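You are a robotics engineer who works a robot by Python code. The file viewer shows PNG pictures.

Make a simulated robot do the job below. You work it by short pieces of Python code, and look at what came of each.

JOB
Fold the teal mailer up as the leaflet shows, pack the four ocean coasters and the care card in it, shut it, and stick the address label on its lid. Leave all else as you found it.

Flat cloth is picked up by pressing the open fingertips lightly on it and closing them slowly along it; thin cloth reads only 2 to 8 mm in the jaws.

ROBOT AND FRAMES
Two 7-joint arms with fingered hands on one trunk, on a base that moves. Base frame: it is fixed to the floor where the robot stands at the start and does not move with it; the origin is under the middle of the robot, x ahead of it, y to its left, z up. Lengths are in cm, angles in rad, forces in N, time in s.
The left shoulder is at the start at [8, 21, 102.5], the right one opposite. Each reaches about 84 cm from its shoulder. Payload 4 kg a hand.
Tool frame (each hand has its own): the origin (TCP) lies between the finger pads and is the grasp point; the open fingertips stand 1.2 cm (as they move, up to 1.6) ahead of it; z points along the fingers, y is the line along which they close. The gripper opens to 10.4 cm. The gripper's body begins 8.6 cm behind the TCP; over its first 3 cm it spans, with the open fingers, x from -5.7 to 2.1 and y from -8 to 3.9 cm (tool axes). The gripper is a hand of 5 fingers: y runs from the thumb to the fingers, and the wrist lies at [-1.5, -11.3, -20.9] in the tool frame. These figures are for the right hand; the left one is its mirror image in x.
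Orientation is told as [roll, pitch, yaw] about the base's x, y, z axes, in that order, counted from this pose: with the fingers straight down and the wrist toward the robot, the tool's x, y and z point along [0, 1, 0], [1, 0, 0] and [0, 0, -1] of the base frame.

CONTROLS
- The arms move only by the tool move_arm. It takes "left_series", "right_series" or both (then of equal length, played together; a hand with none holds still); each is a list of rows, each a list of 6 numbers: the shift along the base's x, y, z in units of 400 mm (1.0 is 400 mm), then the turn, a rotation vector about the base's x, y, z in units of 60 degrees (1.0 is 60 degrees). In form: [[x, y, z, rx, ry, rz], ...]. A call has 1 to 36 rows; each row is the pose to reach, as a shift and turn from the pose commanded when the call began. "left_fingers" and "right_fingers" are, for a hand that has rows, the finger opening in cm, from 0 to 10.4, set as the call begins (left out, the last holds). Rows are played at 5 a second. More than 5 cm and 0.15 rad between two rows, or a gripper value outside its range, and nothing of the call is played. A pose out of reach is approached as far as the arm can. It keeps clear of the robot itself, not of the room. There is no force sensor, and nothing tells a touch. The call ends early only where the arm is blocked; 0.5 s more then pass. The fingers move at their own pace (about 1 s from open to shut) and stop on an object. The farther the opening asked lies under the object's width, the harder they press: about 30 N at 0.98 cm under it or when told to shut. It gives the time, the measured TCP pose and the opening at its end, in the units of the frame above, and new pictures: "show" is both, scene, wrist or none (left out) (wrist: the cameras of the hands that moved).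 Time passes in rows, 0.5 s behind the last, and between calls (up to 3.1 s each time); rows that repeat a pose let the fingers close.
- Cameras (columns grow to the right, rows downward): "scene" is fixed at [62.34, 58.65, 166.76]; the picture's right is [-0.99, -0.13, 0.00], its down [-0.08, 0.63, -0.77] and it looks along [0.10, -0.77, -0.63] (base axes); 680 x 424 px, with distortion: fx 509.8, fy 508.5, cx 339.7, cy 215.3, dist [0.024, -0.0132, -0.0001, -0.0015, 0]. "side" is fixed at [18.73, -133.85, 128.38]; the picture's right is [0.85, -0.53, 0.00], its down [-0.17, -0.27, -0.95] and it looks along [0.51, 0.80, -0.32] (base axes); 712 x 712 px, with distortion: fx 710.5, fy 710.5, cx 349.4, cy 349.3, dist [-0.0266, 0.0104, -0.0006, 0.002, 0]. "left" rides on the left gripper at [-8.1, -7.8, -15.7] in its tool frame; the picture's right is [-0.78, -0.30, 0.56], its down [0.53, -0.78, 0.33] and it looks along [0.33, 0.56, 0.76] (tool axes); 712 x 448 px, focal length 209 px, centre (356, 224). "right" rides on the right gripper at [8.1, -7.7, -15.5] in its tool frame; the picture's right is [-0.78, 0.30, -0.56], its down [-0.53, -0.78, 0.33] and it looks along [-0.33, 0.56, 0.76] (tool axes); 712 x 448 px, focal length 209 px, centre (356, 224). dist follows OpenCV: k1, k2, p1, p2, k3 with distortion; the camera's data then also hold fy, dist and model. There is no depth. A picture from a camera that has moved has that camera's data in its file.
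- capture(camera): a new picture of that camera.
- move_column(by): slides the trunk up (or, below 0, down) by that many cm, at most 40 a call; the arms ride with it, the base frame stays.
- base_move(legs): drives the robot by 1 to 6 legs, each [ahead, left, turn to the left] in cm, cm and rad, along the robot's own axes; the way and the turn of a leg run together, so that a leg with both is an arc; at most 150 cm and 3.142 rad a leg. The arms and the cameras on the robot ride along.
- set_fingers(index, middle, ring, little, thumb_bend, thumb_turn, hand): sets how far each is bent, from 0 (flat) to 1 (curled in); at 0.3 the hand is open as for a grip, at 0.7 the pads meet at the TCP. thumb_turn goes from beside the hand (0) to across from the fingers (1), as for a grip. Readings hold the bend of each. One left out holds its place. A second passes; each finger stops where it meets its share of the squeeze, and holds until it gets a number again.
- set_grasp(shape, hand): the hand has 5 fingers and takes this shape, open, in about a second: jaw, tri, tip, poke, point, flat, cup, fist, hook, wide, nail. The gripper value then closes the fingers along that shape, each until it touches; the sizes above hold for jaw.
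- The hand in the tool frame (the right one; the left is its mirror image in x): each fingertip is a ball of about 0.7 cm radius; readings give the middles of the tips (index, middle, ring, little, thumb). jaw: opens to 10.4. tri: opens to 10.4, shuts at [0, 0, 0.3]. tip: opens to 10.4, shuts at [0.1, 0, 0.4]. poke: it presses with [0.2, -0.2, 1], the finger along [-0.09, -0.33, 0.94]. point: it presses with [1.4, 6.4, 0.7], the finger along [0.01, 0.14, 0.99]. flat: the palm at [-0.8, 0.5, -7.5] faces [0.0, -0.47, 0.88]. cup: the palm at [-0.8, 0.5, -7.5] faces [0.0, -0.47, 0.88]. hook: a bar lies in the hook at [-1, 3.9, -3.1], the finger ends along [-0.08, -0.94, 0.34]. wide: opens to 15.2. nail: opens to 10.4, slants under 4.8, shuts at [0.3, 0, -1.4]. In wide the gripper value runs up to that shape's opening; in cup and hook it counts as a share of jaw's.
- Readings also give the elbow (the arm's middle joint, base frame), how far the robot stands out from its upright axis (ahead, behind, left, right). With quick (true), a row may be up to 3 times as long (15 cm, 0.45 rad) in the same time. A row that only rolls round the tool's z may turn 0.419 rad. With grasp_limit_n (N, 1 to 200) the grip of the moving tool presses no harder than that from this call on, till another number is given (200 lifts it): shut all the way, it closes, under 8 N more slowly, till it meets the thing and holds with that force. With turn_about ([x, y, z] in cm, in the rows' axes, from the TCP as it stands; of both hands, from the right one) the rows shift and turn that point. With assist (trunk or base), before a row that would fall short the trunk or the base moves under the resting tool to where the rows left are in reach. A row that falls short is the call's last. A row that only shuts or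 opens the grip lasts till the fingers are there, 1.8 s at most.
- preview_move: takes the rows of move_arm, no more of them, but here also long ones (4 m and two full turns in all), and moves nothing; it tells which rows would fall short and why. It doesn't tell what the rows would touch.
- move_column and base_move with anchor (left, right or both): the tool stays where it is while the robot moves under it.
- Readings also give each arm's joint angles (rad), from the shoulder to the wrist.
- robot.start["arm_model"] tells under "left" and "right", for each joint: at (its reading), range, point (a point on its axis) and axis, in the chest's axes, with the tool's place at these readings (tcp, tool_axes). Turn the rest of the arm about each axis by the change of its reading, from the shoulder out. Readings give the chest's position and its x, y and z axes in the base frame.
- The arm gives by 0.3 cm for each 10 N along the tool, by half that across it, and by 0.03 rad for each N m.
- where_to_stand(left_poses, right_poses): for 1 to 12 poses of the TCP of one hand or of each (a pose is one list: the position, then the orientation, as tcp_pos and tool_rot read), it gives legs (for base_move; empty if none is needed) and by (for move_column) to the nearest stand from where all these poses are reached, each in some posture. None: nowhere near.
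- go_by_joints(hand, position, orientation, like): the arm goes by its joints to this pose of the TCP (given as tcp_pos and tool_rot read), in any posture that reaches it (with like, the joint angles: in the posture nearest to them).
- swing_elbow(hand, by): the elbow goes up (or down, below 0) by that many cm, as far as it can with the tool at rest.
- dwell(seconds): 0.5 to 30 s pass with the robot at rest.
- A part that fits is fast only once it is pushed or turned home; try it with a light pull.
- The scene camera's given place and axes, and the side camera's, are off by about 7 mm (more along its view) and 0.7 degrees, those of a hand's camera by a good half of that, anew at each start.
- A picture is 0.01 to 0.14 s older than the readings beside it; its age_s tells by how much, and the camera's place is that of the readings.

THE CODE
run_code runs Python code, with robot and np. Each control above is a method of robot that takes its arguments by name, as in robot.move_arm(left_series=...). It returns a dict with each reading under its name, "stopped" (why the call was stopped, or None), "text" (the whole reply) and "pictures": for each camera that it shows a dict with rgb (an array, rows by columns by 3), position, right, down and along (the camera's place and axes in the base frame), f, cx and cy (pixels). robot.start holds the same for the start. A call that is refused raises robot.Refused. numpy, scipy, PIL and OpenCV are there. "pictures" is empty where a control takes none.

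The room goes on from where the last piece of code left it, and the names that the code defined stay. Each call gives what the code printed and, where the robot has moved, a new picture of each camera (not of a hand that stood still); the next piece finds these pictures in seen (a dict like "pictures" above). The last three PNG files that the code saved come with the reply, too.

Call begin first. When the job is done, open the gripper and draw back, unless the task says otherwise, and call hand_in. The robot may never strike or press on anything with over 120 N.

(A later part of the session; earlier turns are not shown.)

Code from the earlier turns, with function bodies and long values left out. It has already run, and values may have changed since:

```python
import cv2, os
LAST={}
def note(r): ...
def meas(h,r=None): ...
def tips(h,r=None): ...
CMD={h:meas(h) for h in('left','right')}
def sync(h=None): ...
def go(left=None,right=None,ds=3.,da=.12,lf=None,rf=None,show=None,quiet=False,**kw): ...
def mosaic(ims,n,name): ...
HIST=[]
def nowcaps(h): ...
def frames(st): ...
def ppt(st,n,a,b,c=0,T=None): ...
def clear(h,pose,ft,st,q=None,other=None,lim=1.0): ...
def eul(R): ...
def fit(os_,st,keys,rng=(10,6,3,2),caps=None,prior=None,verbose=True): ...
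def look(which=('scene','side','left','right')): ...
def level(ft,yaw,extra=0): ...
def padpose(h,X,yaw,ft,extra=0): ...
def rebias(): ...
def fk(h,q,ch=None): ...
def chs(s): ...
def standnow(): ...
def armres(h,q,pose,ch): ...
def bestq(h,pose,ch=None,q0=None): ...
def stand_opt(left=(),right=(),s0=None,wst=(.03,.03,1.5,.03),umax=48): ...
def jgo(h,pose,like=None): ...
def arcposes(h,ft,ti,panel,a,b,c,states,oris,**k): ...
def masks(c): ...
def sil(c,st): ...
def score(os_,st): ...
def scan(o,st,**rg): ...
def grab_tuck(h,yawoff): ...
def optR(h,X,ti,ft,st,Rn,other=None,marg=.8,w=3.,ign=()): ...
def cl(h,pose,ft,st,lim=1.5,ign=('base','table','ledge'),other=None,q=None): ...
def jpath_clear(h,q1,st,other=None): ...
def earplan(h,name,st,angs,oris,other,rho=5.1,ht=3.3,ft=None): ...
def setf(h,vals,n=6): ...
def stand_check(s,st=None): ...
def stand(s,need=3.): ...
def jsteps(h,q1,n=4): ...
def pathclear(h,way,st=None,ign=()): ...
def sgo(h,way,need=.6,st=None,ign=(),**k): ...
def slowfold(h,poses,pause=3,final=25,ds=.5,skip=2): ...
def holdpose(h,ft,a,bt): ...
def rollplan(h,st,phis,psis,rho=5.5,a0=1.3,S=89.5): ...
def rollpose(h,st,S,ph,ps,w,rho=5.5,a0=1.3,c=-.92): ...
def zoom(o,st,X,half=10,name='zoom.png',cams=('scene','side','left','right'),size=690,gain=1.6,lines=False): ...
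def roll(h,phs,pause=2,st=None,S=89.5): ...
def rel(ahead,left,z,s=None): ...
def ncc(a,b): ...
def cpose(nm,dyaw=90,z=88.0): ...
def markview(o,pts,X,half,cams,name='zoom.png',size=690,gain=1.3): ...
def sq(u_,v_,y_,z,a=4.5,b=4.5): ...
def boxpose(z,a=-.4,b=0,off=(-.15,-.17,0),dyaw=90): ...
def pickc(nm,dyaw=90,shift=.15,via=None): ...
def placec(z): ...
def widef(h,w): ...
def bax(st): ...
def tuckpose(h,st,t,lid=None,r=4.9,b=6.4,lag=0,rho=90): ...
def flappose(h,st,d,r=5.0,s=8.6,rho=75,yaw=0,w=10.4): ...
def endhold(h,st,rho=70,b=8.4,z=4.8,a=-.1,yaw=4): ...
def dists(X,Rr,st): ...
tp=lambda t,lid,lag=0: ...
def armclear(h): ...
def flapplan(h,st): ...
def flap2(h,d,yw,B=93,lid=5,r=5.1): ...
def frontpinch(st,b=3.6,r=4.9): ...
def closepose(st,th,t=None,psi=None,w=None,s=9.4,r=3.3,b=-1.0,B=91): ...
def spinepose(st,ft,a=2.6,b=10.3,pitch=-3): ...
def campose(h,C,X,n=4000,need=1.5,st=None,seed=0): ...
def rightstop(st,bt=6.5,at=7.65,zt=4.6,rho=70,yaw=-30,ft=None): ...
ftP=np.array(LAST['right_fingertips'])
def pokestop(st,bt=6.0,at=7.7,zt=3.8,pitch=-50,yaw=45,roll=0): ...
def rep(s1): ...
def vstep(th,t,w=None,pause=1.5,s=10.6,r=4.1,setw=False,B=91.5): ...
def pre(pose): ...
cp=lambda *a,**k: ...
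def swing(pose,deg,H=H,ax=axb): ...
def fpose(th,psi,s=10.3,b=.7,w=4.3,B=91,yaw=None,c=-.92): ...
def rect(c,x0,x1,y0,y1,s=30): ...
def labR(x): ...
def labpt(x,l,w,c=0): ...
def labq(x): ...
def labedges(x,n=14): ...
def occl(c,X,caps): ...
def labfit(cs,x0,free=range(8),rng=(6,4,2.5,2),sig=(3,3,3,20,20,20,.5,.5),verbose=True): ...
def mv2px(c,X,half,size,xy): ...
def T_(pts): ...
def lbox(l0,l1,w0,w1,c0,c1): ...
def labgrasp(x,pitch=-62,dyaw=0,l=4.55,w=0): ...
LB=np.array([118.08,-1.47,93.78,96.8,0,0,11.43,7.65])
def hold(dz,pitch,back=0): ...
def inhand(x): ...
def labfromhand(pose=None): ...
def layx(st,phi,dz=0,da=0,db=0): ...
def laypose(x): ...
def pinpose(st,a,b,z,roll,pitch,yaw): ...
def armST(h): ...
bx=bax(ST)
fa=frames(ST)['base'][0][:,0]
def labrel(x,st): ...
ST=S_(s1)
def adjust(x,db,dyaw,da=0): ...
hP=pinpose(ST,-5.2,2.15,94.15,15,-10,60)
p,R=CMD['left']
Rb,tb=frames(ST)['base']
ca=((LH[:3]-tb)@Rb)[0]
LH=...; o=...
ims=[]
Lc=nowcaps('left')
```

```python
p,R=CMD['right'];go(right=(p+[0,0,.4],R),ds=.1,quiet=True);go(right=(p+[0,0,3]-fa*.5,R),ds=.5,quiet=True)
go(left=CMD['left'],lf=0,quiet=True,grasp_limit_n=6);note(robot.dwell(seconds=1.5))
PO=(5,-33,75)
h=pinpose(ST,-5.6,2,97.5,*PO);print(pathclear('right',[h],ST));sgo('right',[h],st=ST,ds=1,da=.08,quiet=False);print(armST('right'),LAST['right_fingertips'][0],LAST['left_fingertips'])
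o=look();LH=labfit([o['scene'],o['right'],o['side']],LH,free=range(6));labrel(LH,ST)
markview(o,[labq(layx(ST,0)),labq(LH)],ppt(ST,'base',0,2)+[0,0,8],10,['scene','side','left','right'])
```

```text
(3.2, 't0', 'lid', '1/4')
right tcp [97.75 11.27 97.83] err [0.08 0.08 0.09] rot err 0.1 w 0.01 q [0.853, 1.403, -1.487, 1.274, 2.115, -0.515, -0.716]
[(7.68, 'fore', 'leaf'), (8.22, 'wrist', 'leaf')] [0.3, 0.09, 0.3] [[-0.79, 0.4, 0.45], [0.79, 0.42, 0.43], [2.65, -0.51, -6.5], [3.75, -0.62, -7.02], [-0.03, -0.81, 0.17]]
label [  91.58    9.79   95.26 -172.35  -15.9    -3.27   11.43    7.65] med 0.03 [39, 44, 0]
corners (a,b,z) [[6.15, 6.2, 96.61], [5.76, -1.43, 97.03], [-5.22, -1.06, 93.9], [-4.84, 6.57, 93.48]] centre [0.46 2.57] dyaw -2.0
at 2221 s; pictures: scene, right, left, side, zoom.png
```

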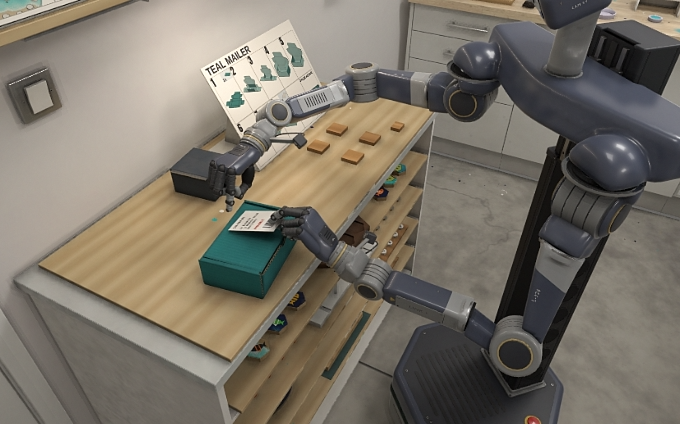

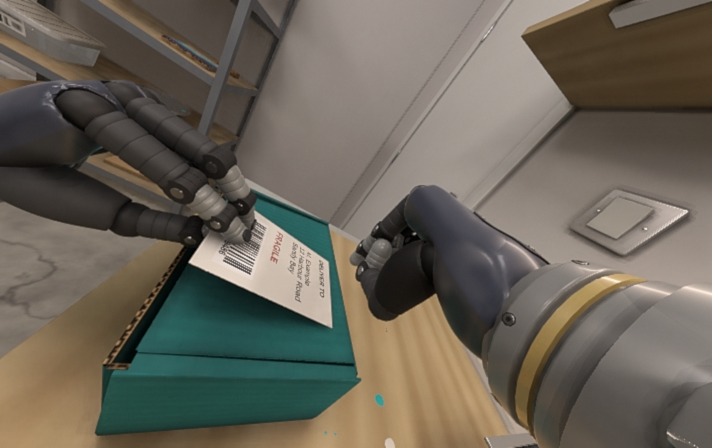

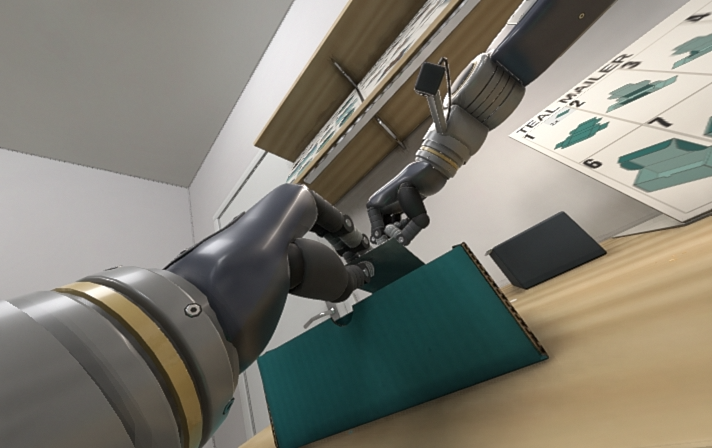

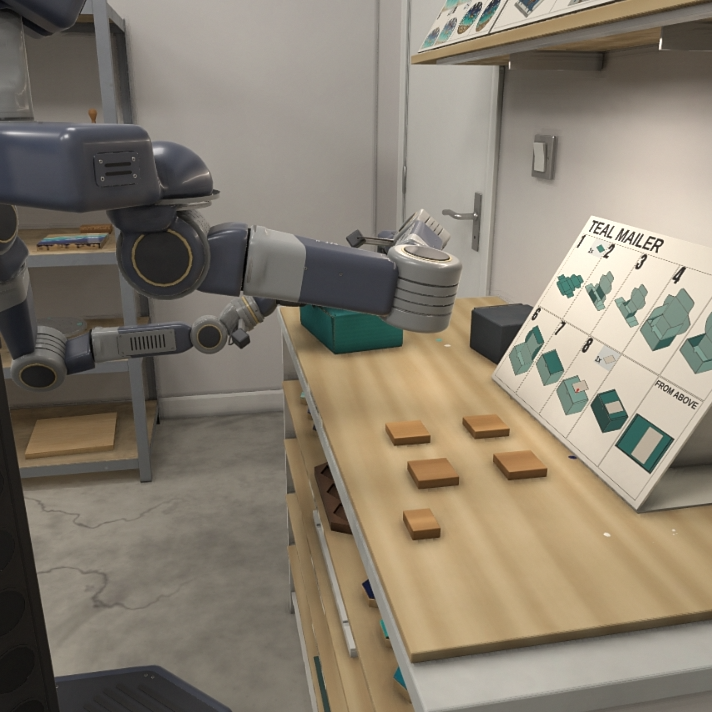

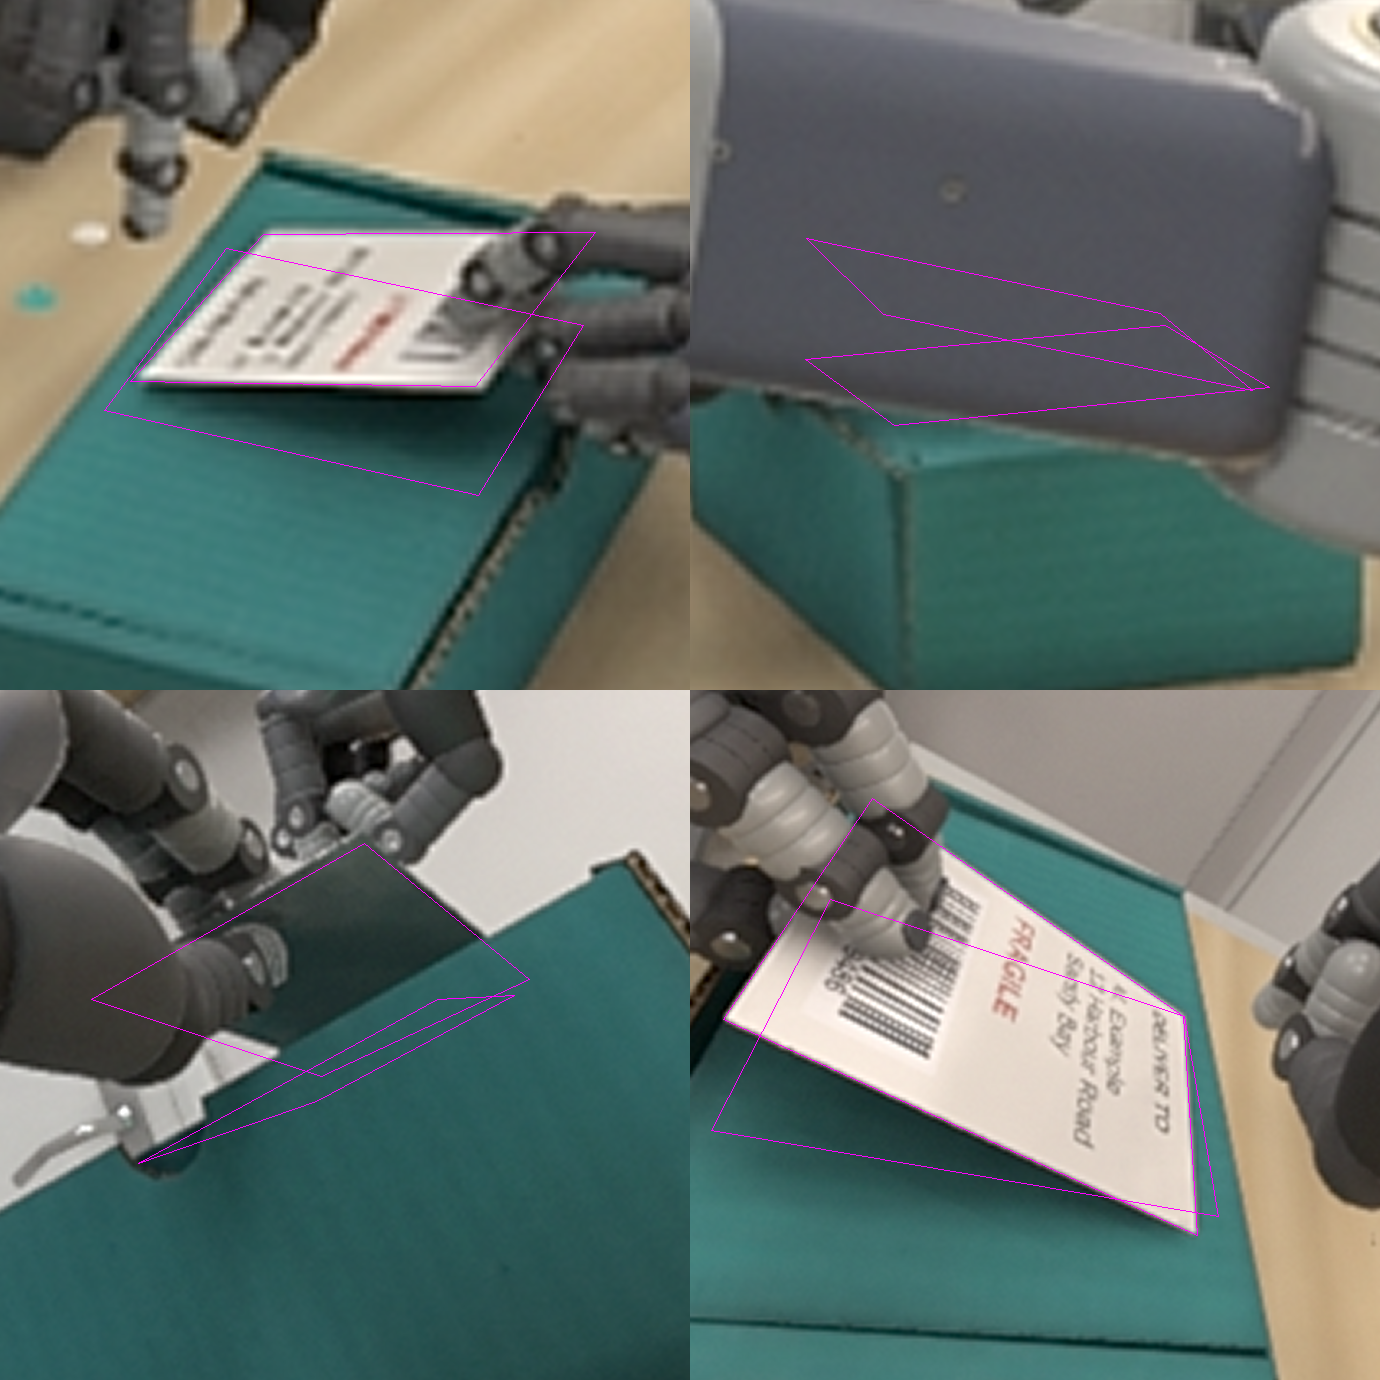

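```python
try: note(robot.swing_elbow(hand='right',by=10));sync('right')
except Exception as e: print(e)
ZL=93.48
IH=inhand(LH)
p,R=CMD['left'];go(left=(p+[0,0,.5],R),ds=.2,quiet=True)
go(left=laypose(layx(ST,16,.5)),ds=.2,da=.02,quiet=True)
for k in range(2):
    o=look(('scene','right','side'));LH=labfit([o['scene'],o['right'],o['side']],labfromhand(),free=range(6));labrel(LH,ST);IH=inhand(LH)
    go(left=laypose(layx(ST,16,.3 if k==0 else -.1)),ds=.15,da=.02,quiet=True)
o=look();LH=labfit([o['scene'],o['right'],o['side']],labfromhand(),free=range(6));labrel(LH,ST)
print(cl('left',meas('left'),np.array(LAST['left_fingertips']),ST,lim=2,ign=()),armST('left'),eul(meas('left')[1]))
markview(o,[labq(layx(ST,0))],ppt(ST,'base',0,2)+[0,0,8],10,['scene','side','left','right'])
```

```text
label [  92.04   10.36   95.47 -170.66  -16.08   -0.14   11.43    7.65] med 0.02 [40, 43, 38]
corners (a,b,z) [[5.42, 5.88, 97.04], [5.38, -1.77, 97.06], [-5.61, -1.72, 93.89], [-5.56, 5.93, 93.87]] centre [-0.09  2.08] dyaw -0.3
label [  92.17   10.45   95.45 -170.35  -16.22   -0.05   11.43    7.65] med 0.04 [41, 43, 38]
corners (a,b,z) [[5.25, 5.85, 97.05], [5.25, -1.8, 97.05], [-5.72, -1.81, 93.86], [-5.73, 5.84, 93.85]] centre [-0.24  2.02] dyaw 0.0
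label [  92.06   10.63   95.04 -168.62  -15.74   -0.44   11.43    7.65] med 0.02 [40, 43, 36]
corners (a,b,z) [[5.23, 5.82, 96.56], [5.45, -1.83, 96.62], [-5.55, -2.17, 93.52], [-5.77, 5.48, 93.46]] centre [-0.16  1.82] dyaw 1.8
m4/lid:1.1 m4/tuck:1.1 m4/F:1.2 t4/lid:1.2 t4/tuck:1.2 t4/F:1.4 m2/F:1.9 t2/F:2.0 [(6.95, 'wrist', 'table'), (7.29, 'wrist', 'ledge')] [ -8. -79.  18.]
at 2227 s; pictures: scene, left, side, zoom.png
```

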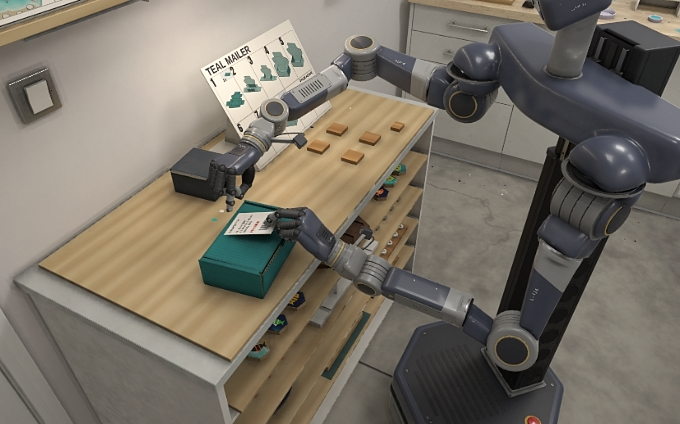

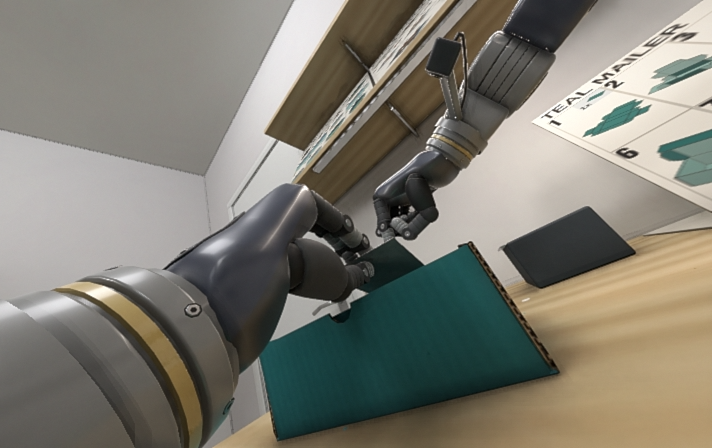

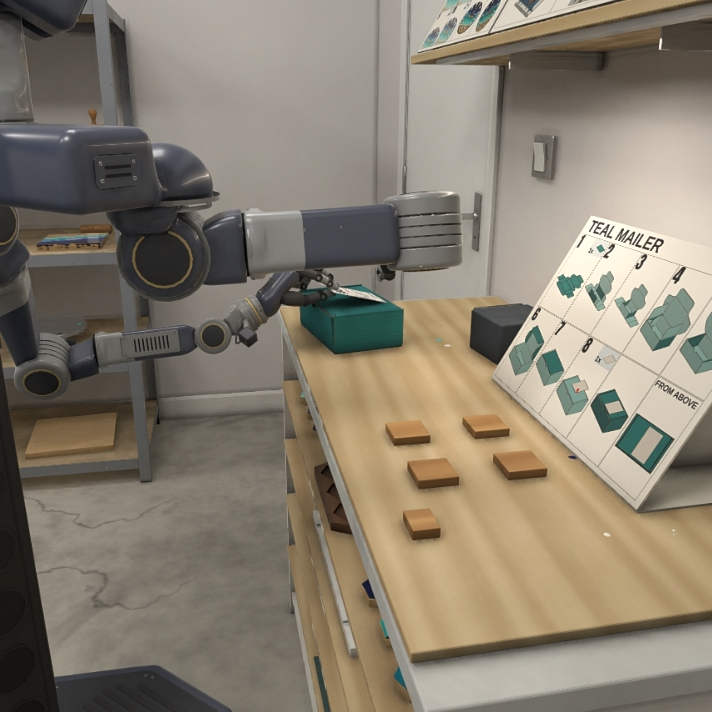

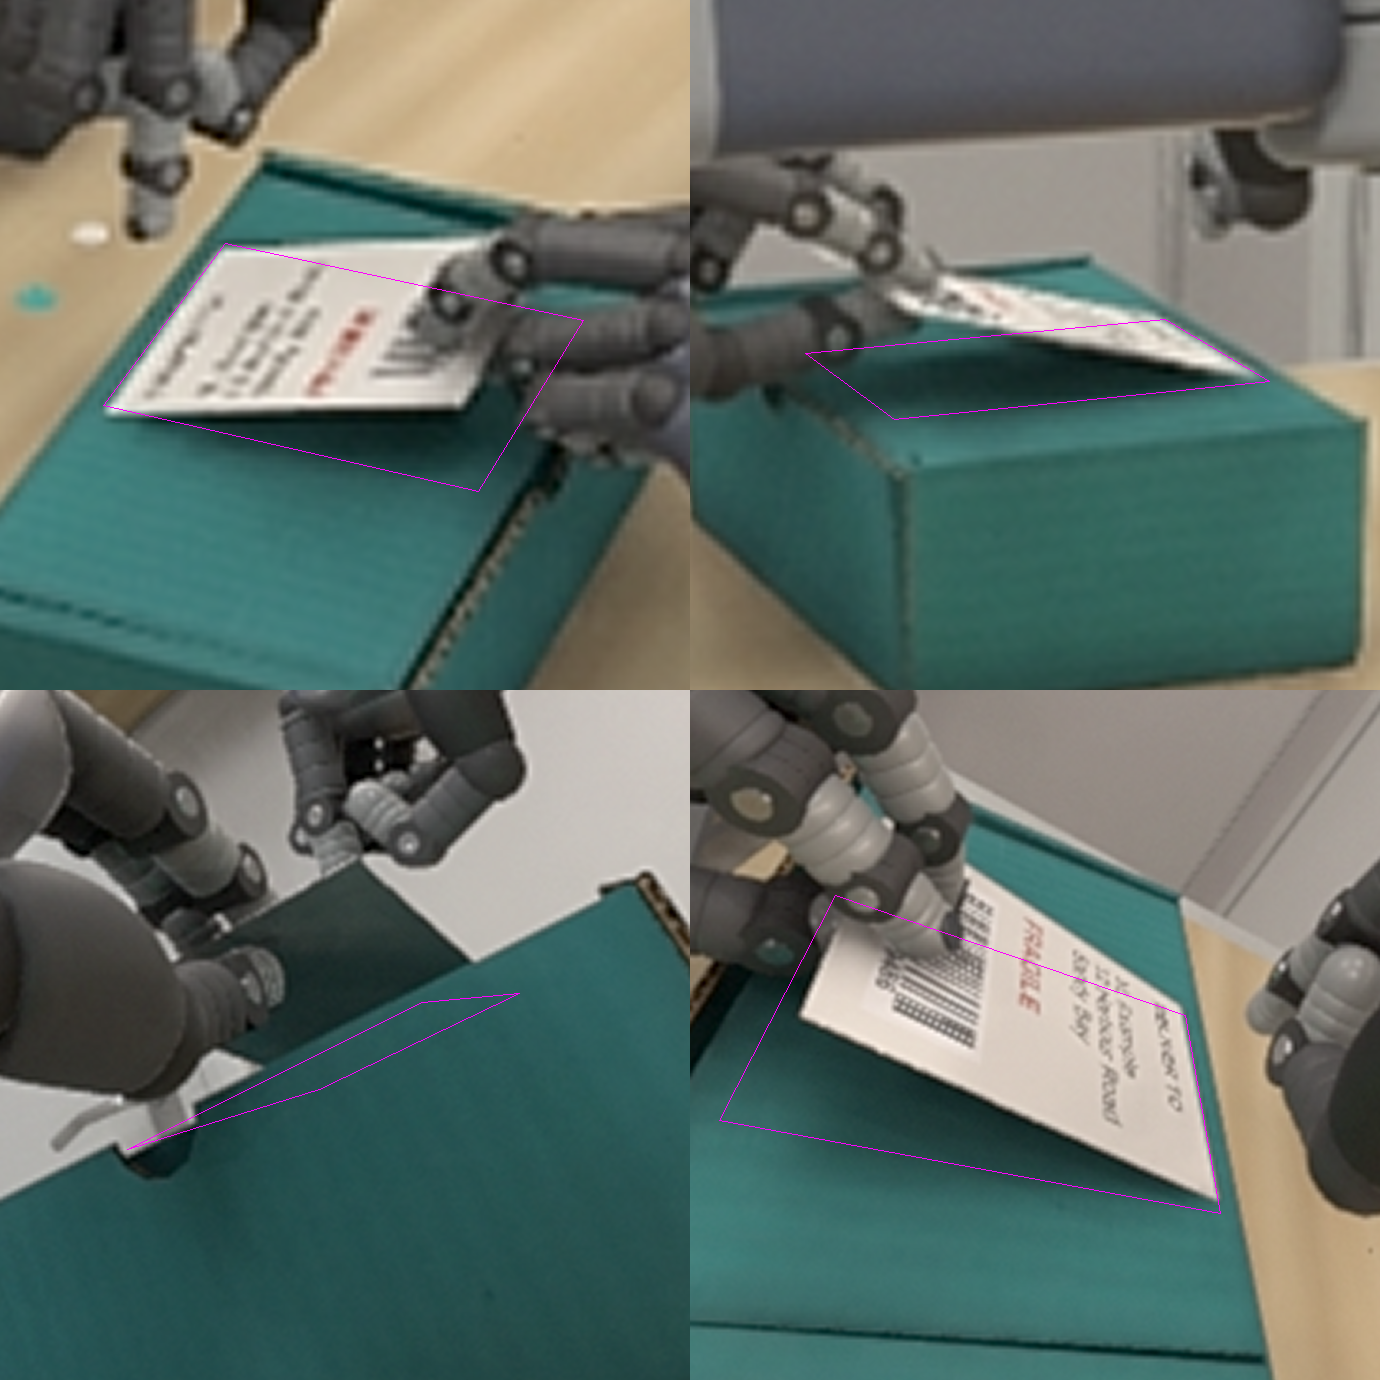

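```python
adjust(LH,.2,-2.0,-.05)
h=pinpose(ST,-5.15,2.15,95.2,*PO);sgo('right',[h],st=ST,ds=.5,need=.3,quiet=False);print(armST('right'))
o=look(('scene','right','side'));LH=labfit([o['scene'],o['right'],o['side']],LH,free=range(6));labrel(LH,ST)
print(((tips('right')[0]-LH[:3])@labR(LH)).round(2))
markview(o,[labq(layx(ST,0))],ppt(ST,'base',-2,3)+[0,0,8],10,['scene','side','right'])
```

```text
right tcp [97.26 10.83 95.46] err [ 0.01 -0.14  0.02] rot err 0.3 w 0.01 q [0.864, 1.522, -1.726, 1.292, 2.59, -0.377, -1.035]
[(7.97, 'fore', 'leaf'), (8.33, 'wrist', 'leaf')]
label [  92.12   10.35   95.15 -173.29  -15.22   -1.83   11.43    7.65] med 0.08 [35, 30, 0]
corners (a,b,z) [[5.56, 5.64, 96.53], [5.11, -1.99, 96.77], [-5.9, -1.43, 93.77], [-5.45, 6.2, 93.53]] centre [-0.17  2.1 ] dyaw -2.9
[-4.68 -0.2   1.4 ]
at 2229 s; pictures: scene, right, side, zoom.png
```

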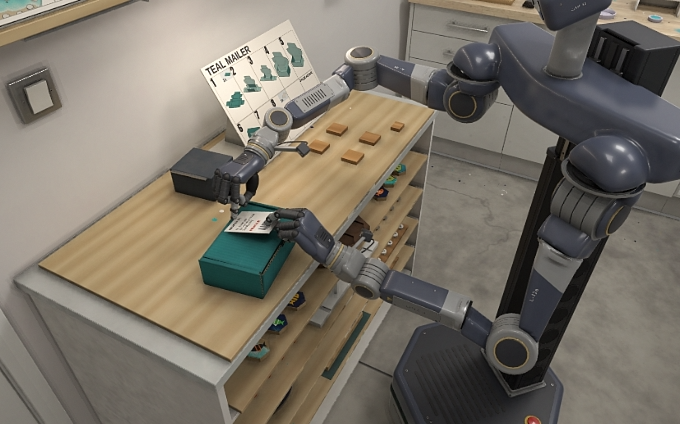

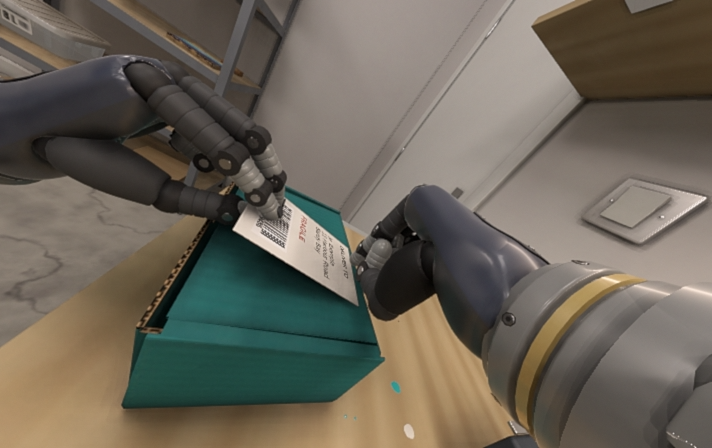

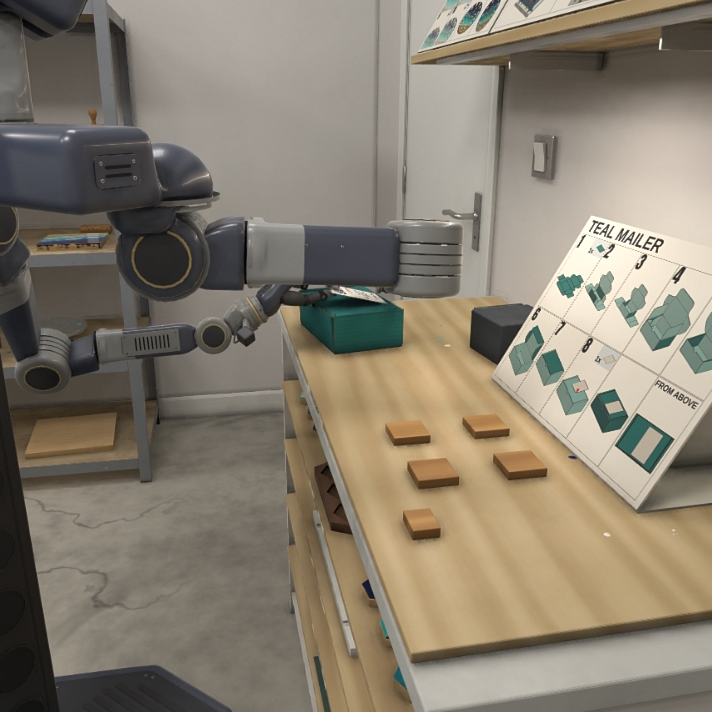

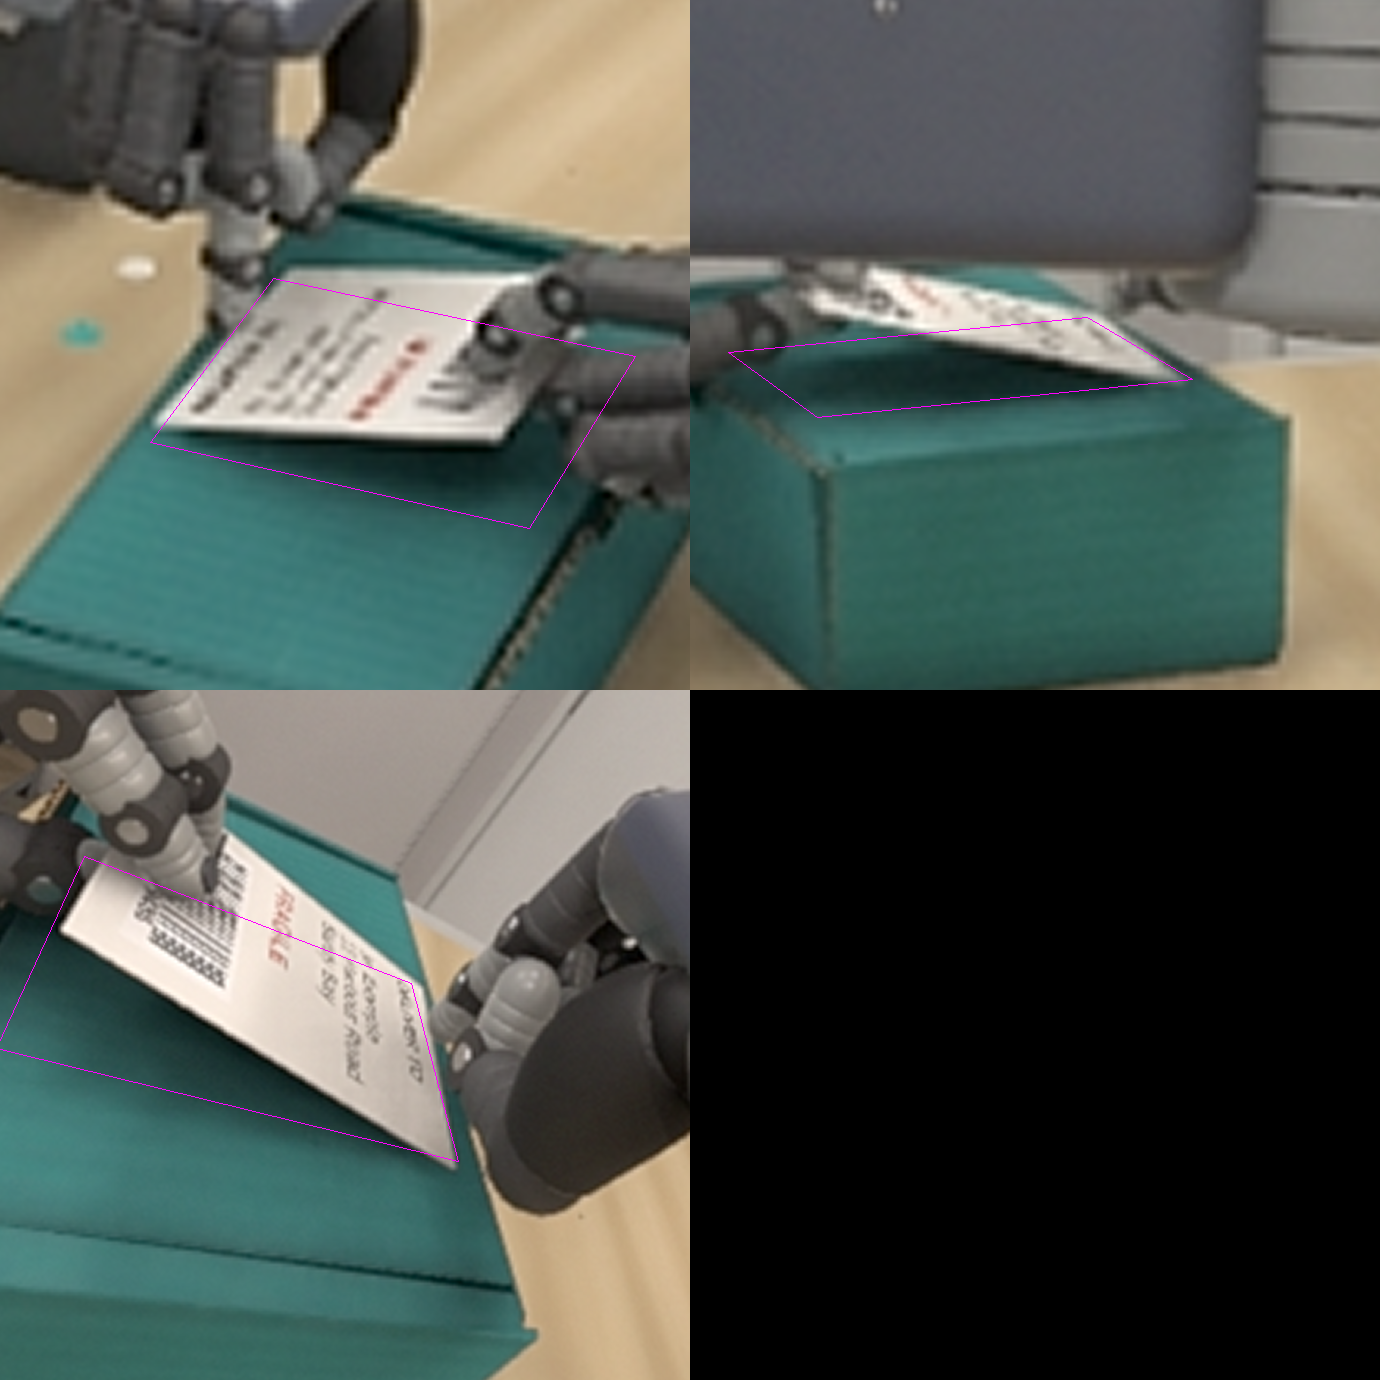

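```python
adjust(LH,-.1,1.6,0)
o=look(('scene','right','side'));LH=labfit([o['scene'],o['right'],o['side']],LH,free=range(6));labrel(LH,ST)
Rb,tb=frames(ST)['base'];fe=(labpt(LH,-LB[6]/2,0)-tb)@Rb;print('far edge',fe.round(2))
if abs(fe[1]-2.05)<.3:
    for z in (94.7,94.4,94.15):
        hP=pinpose(ST,-5.25,2.05,z,*PO);go(right=hP,ds=.1,quiet=True)
        e=meas('right')[0]-hP[0];print(z,e.round(2),tips('right')[0].round(2),LAST['right_fingertips'][0])
    o=look();LH=labfit([o['scene'],o['right'],o['side']],LH,free=range(6));labrel(LH,ST)
    print(((tips('right')[0]-LH[:3])@labR(LH)).round(2))
markview(o,[labq(layx(ST,0))],ppt(ST,'base',-2,3)+[0,0,8],10,['scene','right'])
```

```text
label [  92.18   10.52   95.18 -171.71  -15.35   -2.04   11.43    7.65] med 0.24 [35, 32, 0]
corners (a,b,z) [[5.38, 5.65, 96.56], [5.13, -2.0, 96.82], [-5.89, -1.74, 93.8], [-5.64, 5.9, 93.54]] centre [-0.26  1.95] dyaw -1.3
far edge [-5.77  2.08  7.52]
94.7 [ 0.   -0.07  0.16] [97.03 11.26 94.92] [0.3, 0.09, 0.3]
94.4 [-0.09 -0.14  0.03] [96.94 11.19 94.49] [0.3, 0.09, 0.3]
94.15 [-0.   -0.17  0.1 ] [97.23 11.15 94.34] [0.1, 0.12, 0.26]
label [  92.     10.49   95.13 -171.2   -15.88   -0.59   11.43    7.65] med 0.18 [31, 29, 0]
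corners (a,b,z) [[5.48, 5.69, 96.66], [5.35, -1.96, 96.73], [-5.64, -1.8, 93.61], [-5.51, 5.85, 93.53]] centre [-0.08  1.95] dyaw -0.8
[-5.28  0.14  0.68]
at 2233 s; pictures: scene, right, side, zoom.png
```

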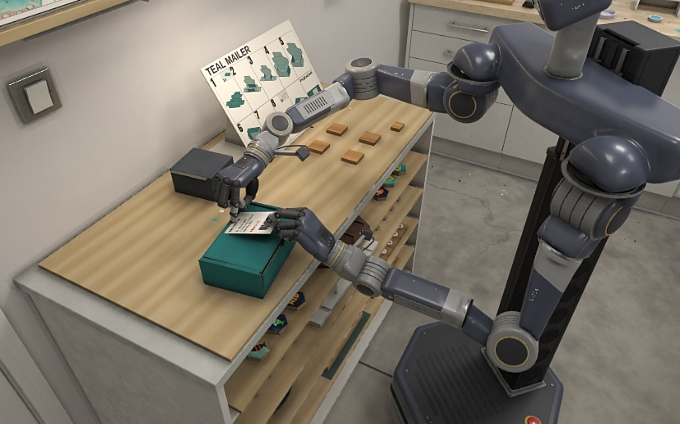

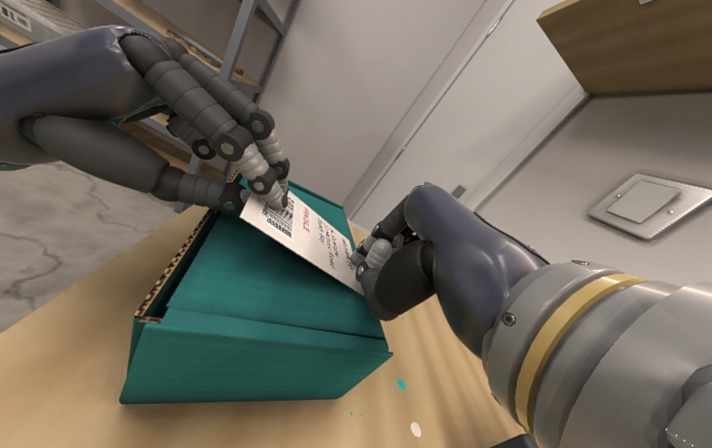

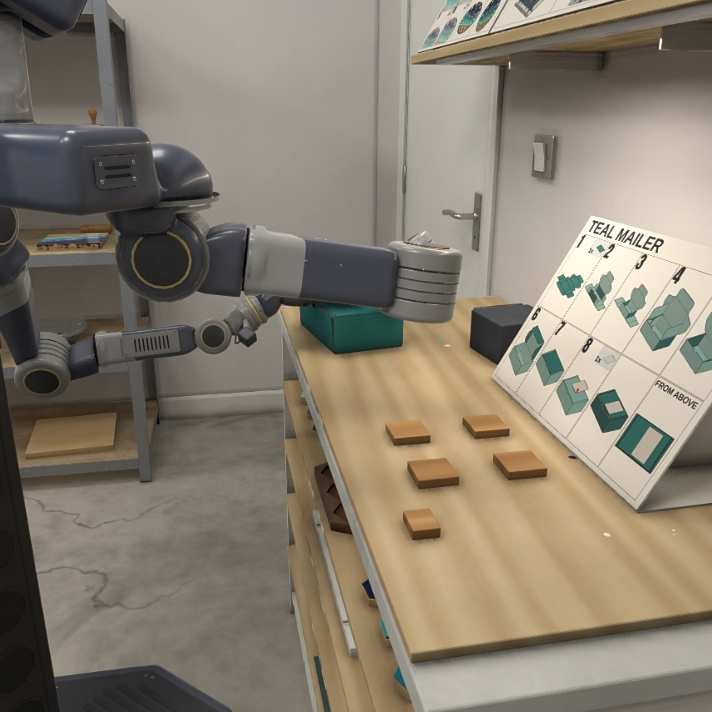

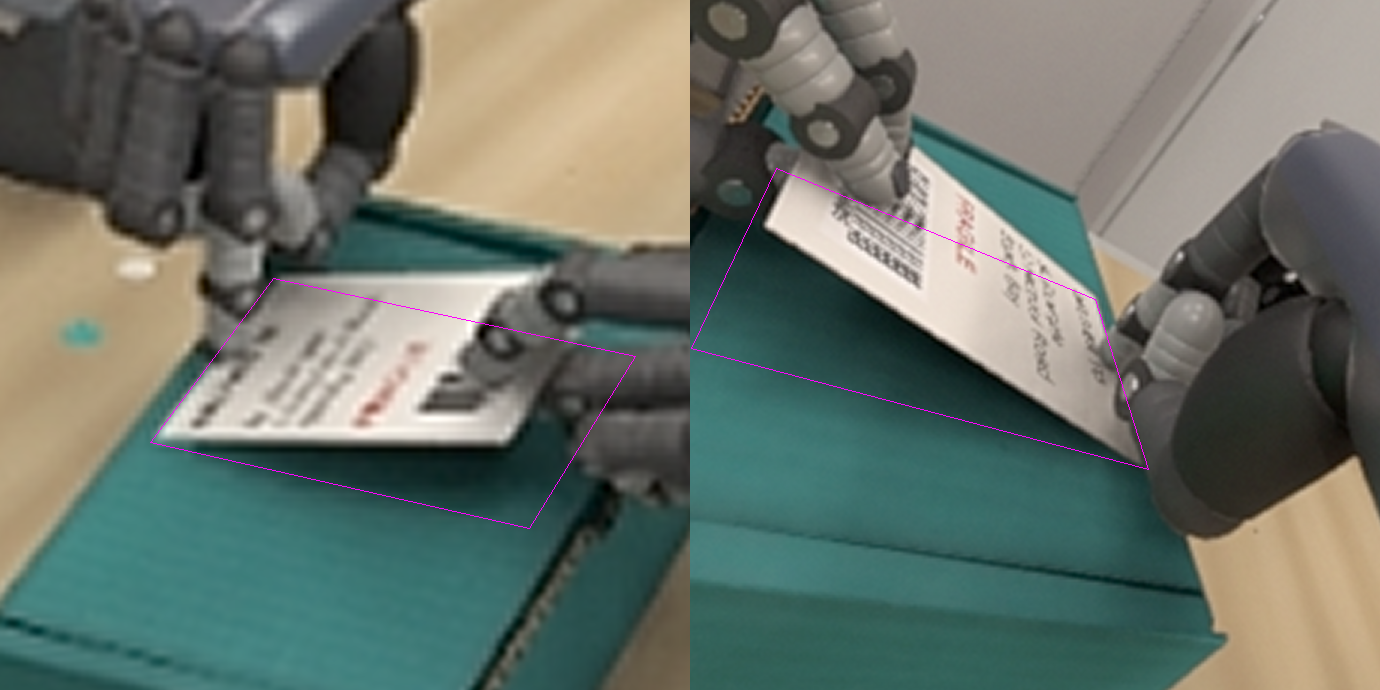

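```python
hP=pinpose(ST,-5.2,2.05,94.05,*PO);go(right=hP,ds=.1,quiet=True)
p,R=CMD['left'];go(left=(p+[0,0,.15]+bx*.1,R),lf=1.0,quiet=True);note(robot.dwell(seconds=.5))
def chk():
    global o,LH
    o=look(('scene','right'));LH=labfit([o['scene'],o['right']],LH,free=range(6),verbose=False);labrel(LH,ST)
    print('  thumb',((tips('left')[4]-LH[:3])@labR(LH)).round(2),'pin',((tips('right')[0]-LH[:3])@labR(LH)).round(2),LAST['right_fingertips'][0],(meas('right')[0]-hP[0]).round(2))
chk()
p,R=CMD['left'];go(left=(p+fa*.5,R),ds=.1,quiet=True);chk()
markview(o,[labq(layx(ST,0))],ppt(ST,'base',0,3)+[0,0,8],10,['scene','right'])
```

```text
corners (a,b,z) [[5.54, 5.69, 96.3], [5.43, -1.96, 96.36], [-5.67, -1.81, 93.62], [-5.55, 5.84, 93.56]] centre [-0.06  1.94] dyaw -0.7
  thumb [ 4.3  -0.19 -0.72] pin [-5.18  0.17  0.51] [0.17, 0.01, 0.32] [ 0.01 -0.15  0.17]
corners (a,b,z) [[5.56, 5.68, 96.16], [5.44, -1.97, 96.22], [-5.68, -1.81, 93.61], [-5.56, 5.83, 93.54]] centre [-0.06  1.93] dyaw -0.8
  thumb [ 4.69 -0.01 -0.94] pin [-5.15  0.09  0.59] [0.2, 0.13, 0.31] [ 0.   -0.16  0.16]
at 2237 s; pictures: scene, left, side, zoom.png
```

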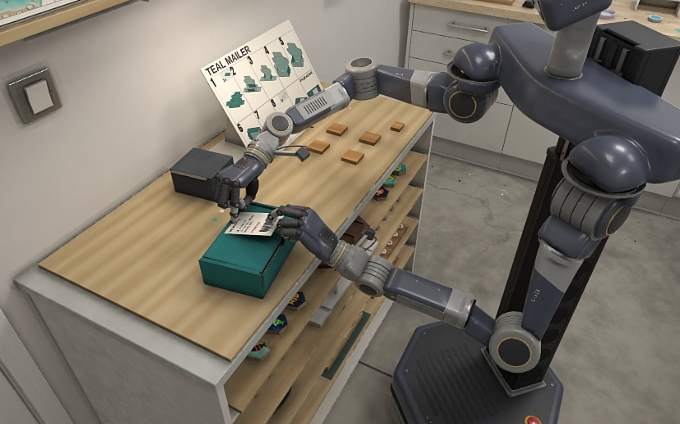

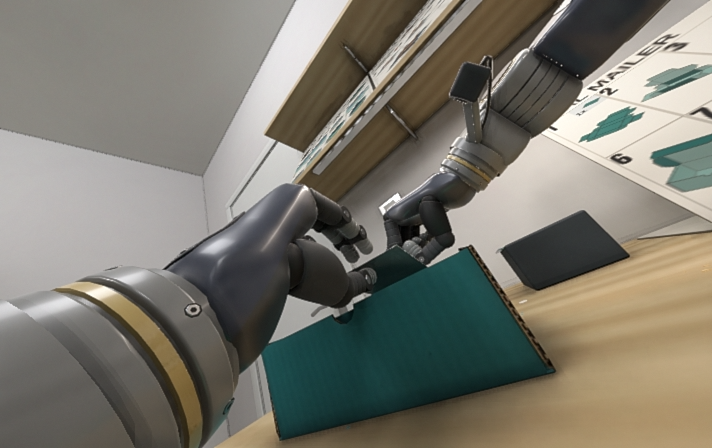

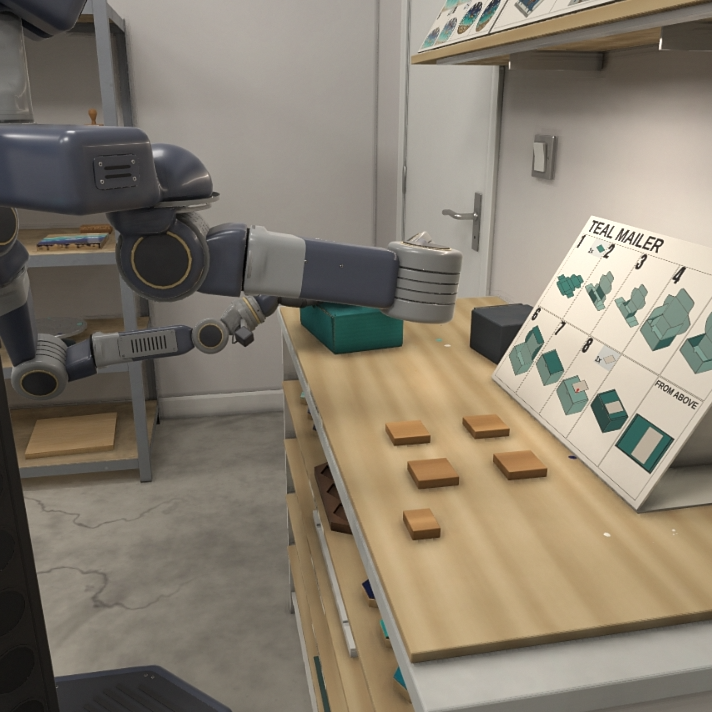

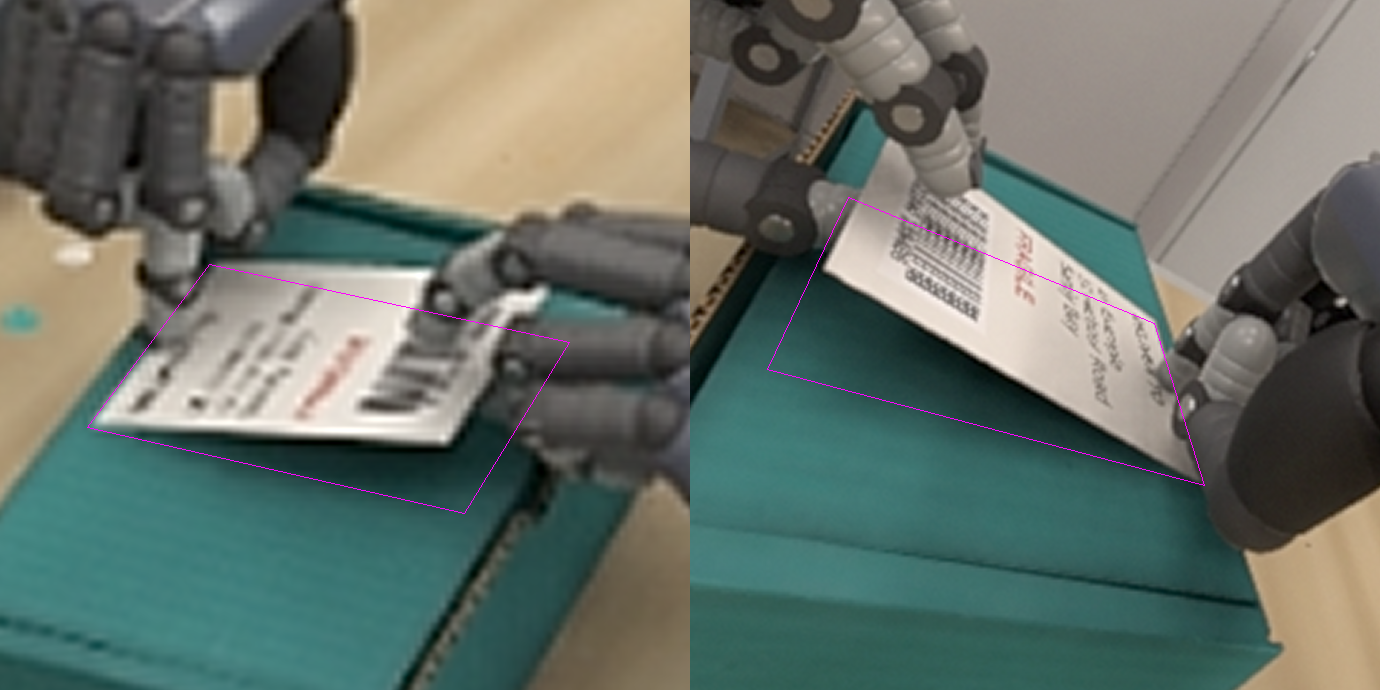

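```python
go(left=(p+fa*1.3,R),ds=.1,quiet=True);chk()
Rb,tb=frames(ST)['base']
if ((LH[:3]-tb)@Rb)[0]<.25:
    go(left=[(p+fa*2.0+[0,0,-.1],R),(p+fa*2.9+[0,0,-.5],R)],ds=.1,quiet=True);go(left=(p+fa*6+[0,0,.5],R),ds=.6,quiet=True)
    LH=layx(ST,0,0,da=.1);chk()
markview(o,[labq(layx(ST,0))],ppt(ST,'base',0,3)+[0,0,8],10,['scene','right'])
```

```text
corners (a,b,z) [[5.63, 5.69, 95.95], [5.52, -1.96, 96.02], [-5.66, -1.82, 93.63], [-5.55, 5.83, 93.56]] centre [-0.02  1.94] dyaw -0.7
  thumb [ 5.54 -0.13 -0.86] pin [-5.19  0.07  0.6 ] [0.2, 0.13, 0.31] [ 0.01 -0.13  0.17]
corners (a,b,z) [[5.91, 5.68, 93.22], [5.78, -1.97, 93.25], [-5.64, -1.78, 93.67], [-5.51, 5.87, 93.63]] centre [0.13 1.95] dyaw -1.0
  thumb [10.11 -0.15  2.75] pin [-5.31  0.06  0.66] [0.2, 0.06, 0.26] [-0.05 -0.09  0.18]
at 2245 s; pictures: scene, left, side, zoom.png
```

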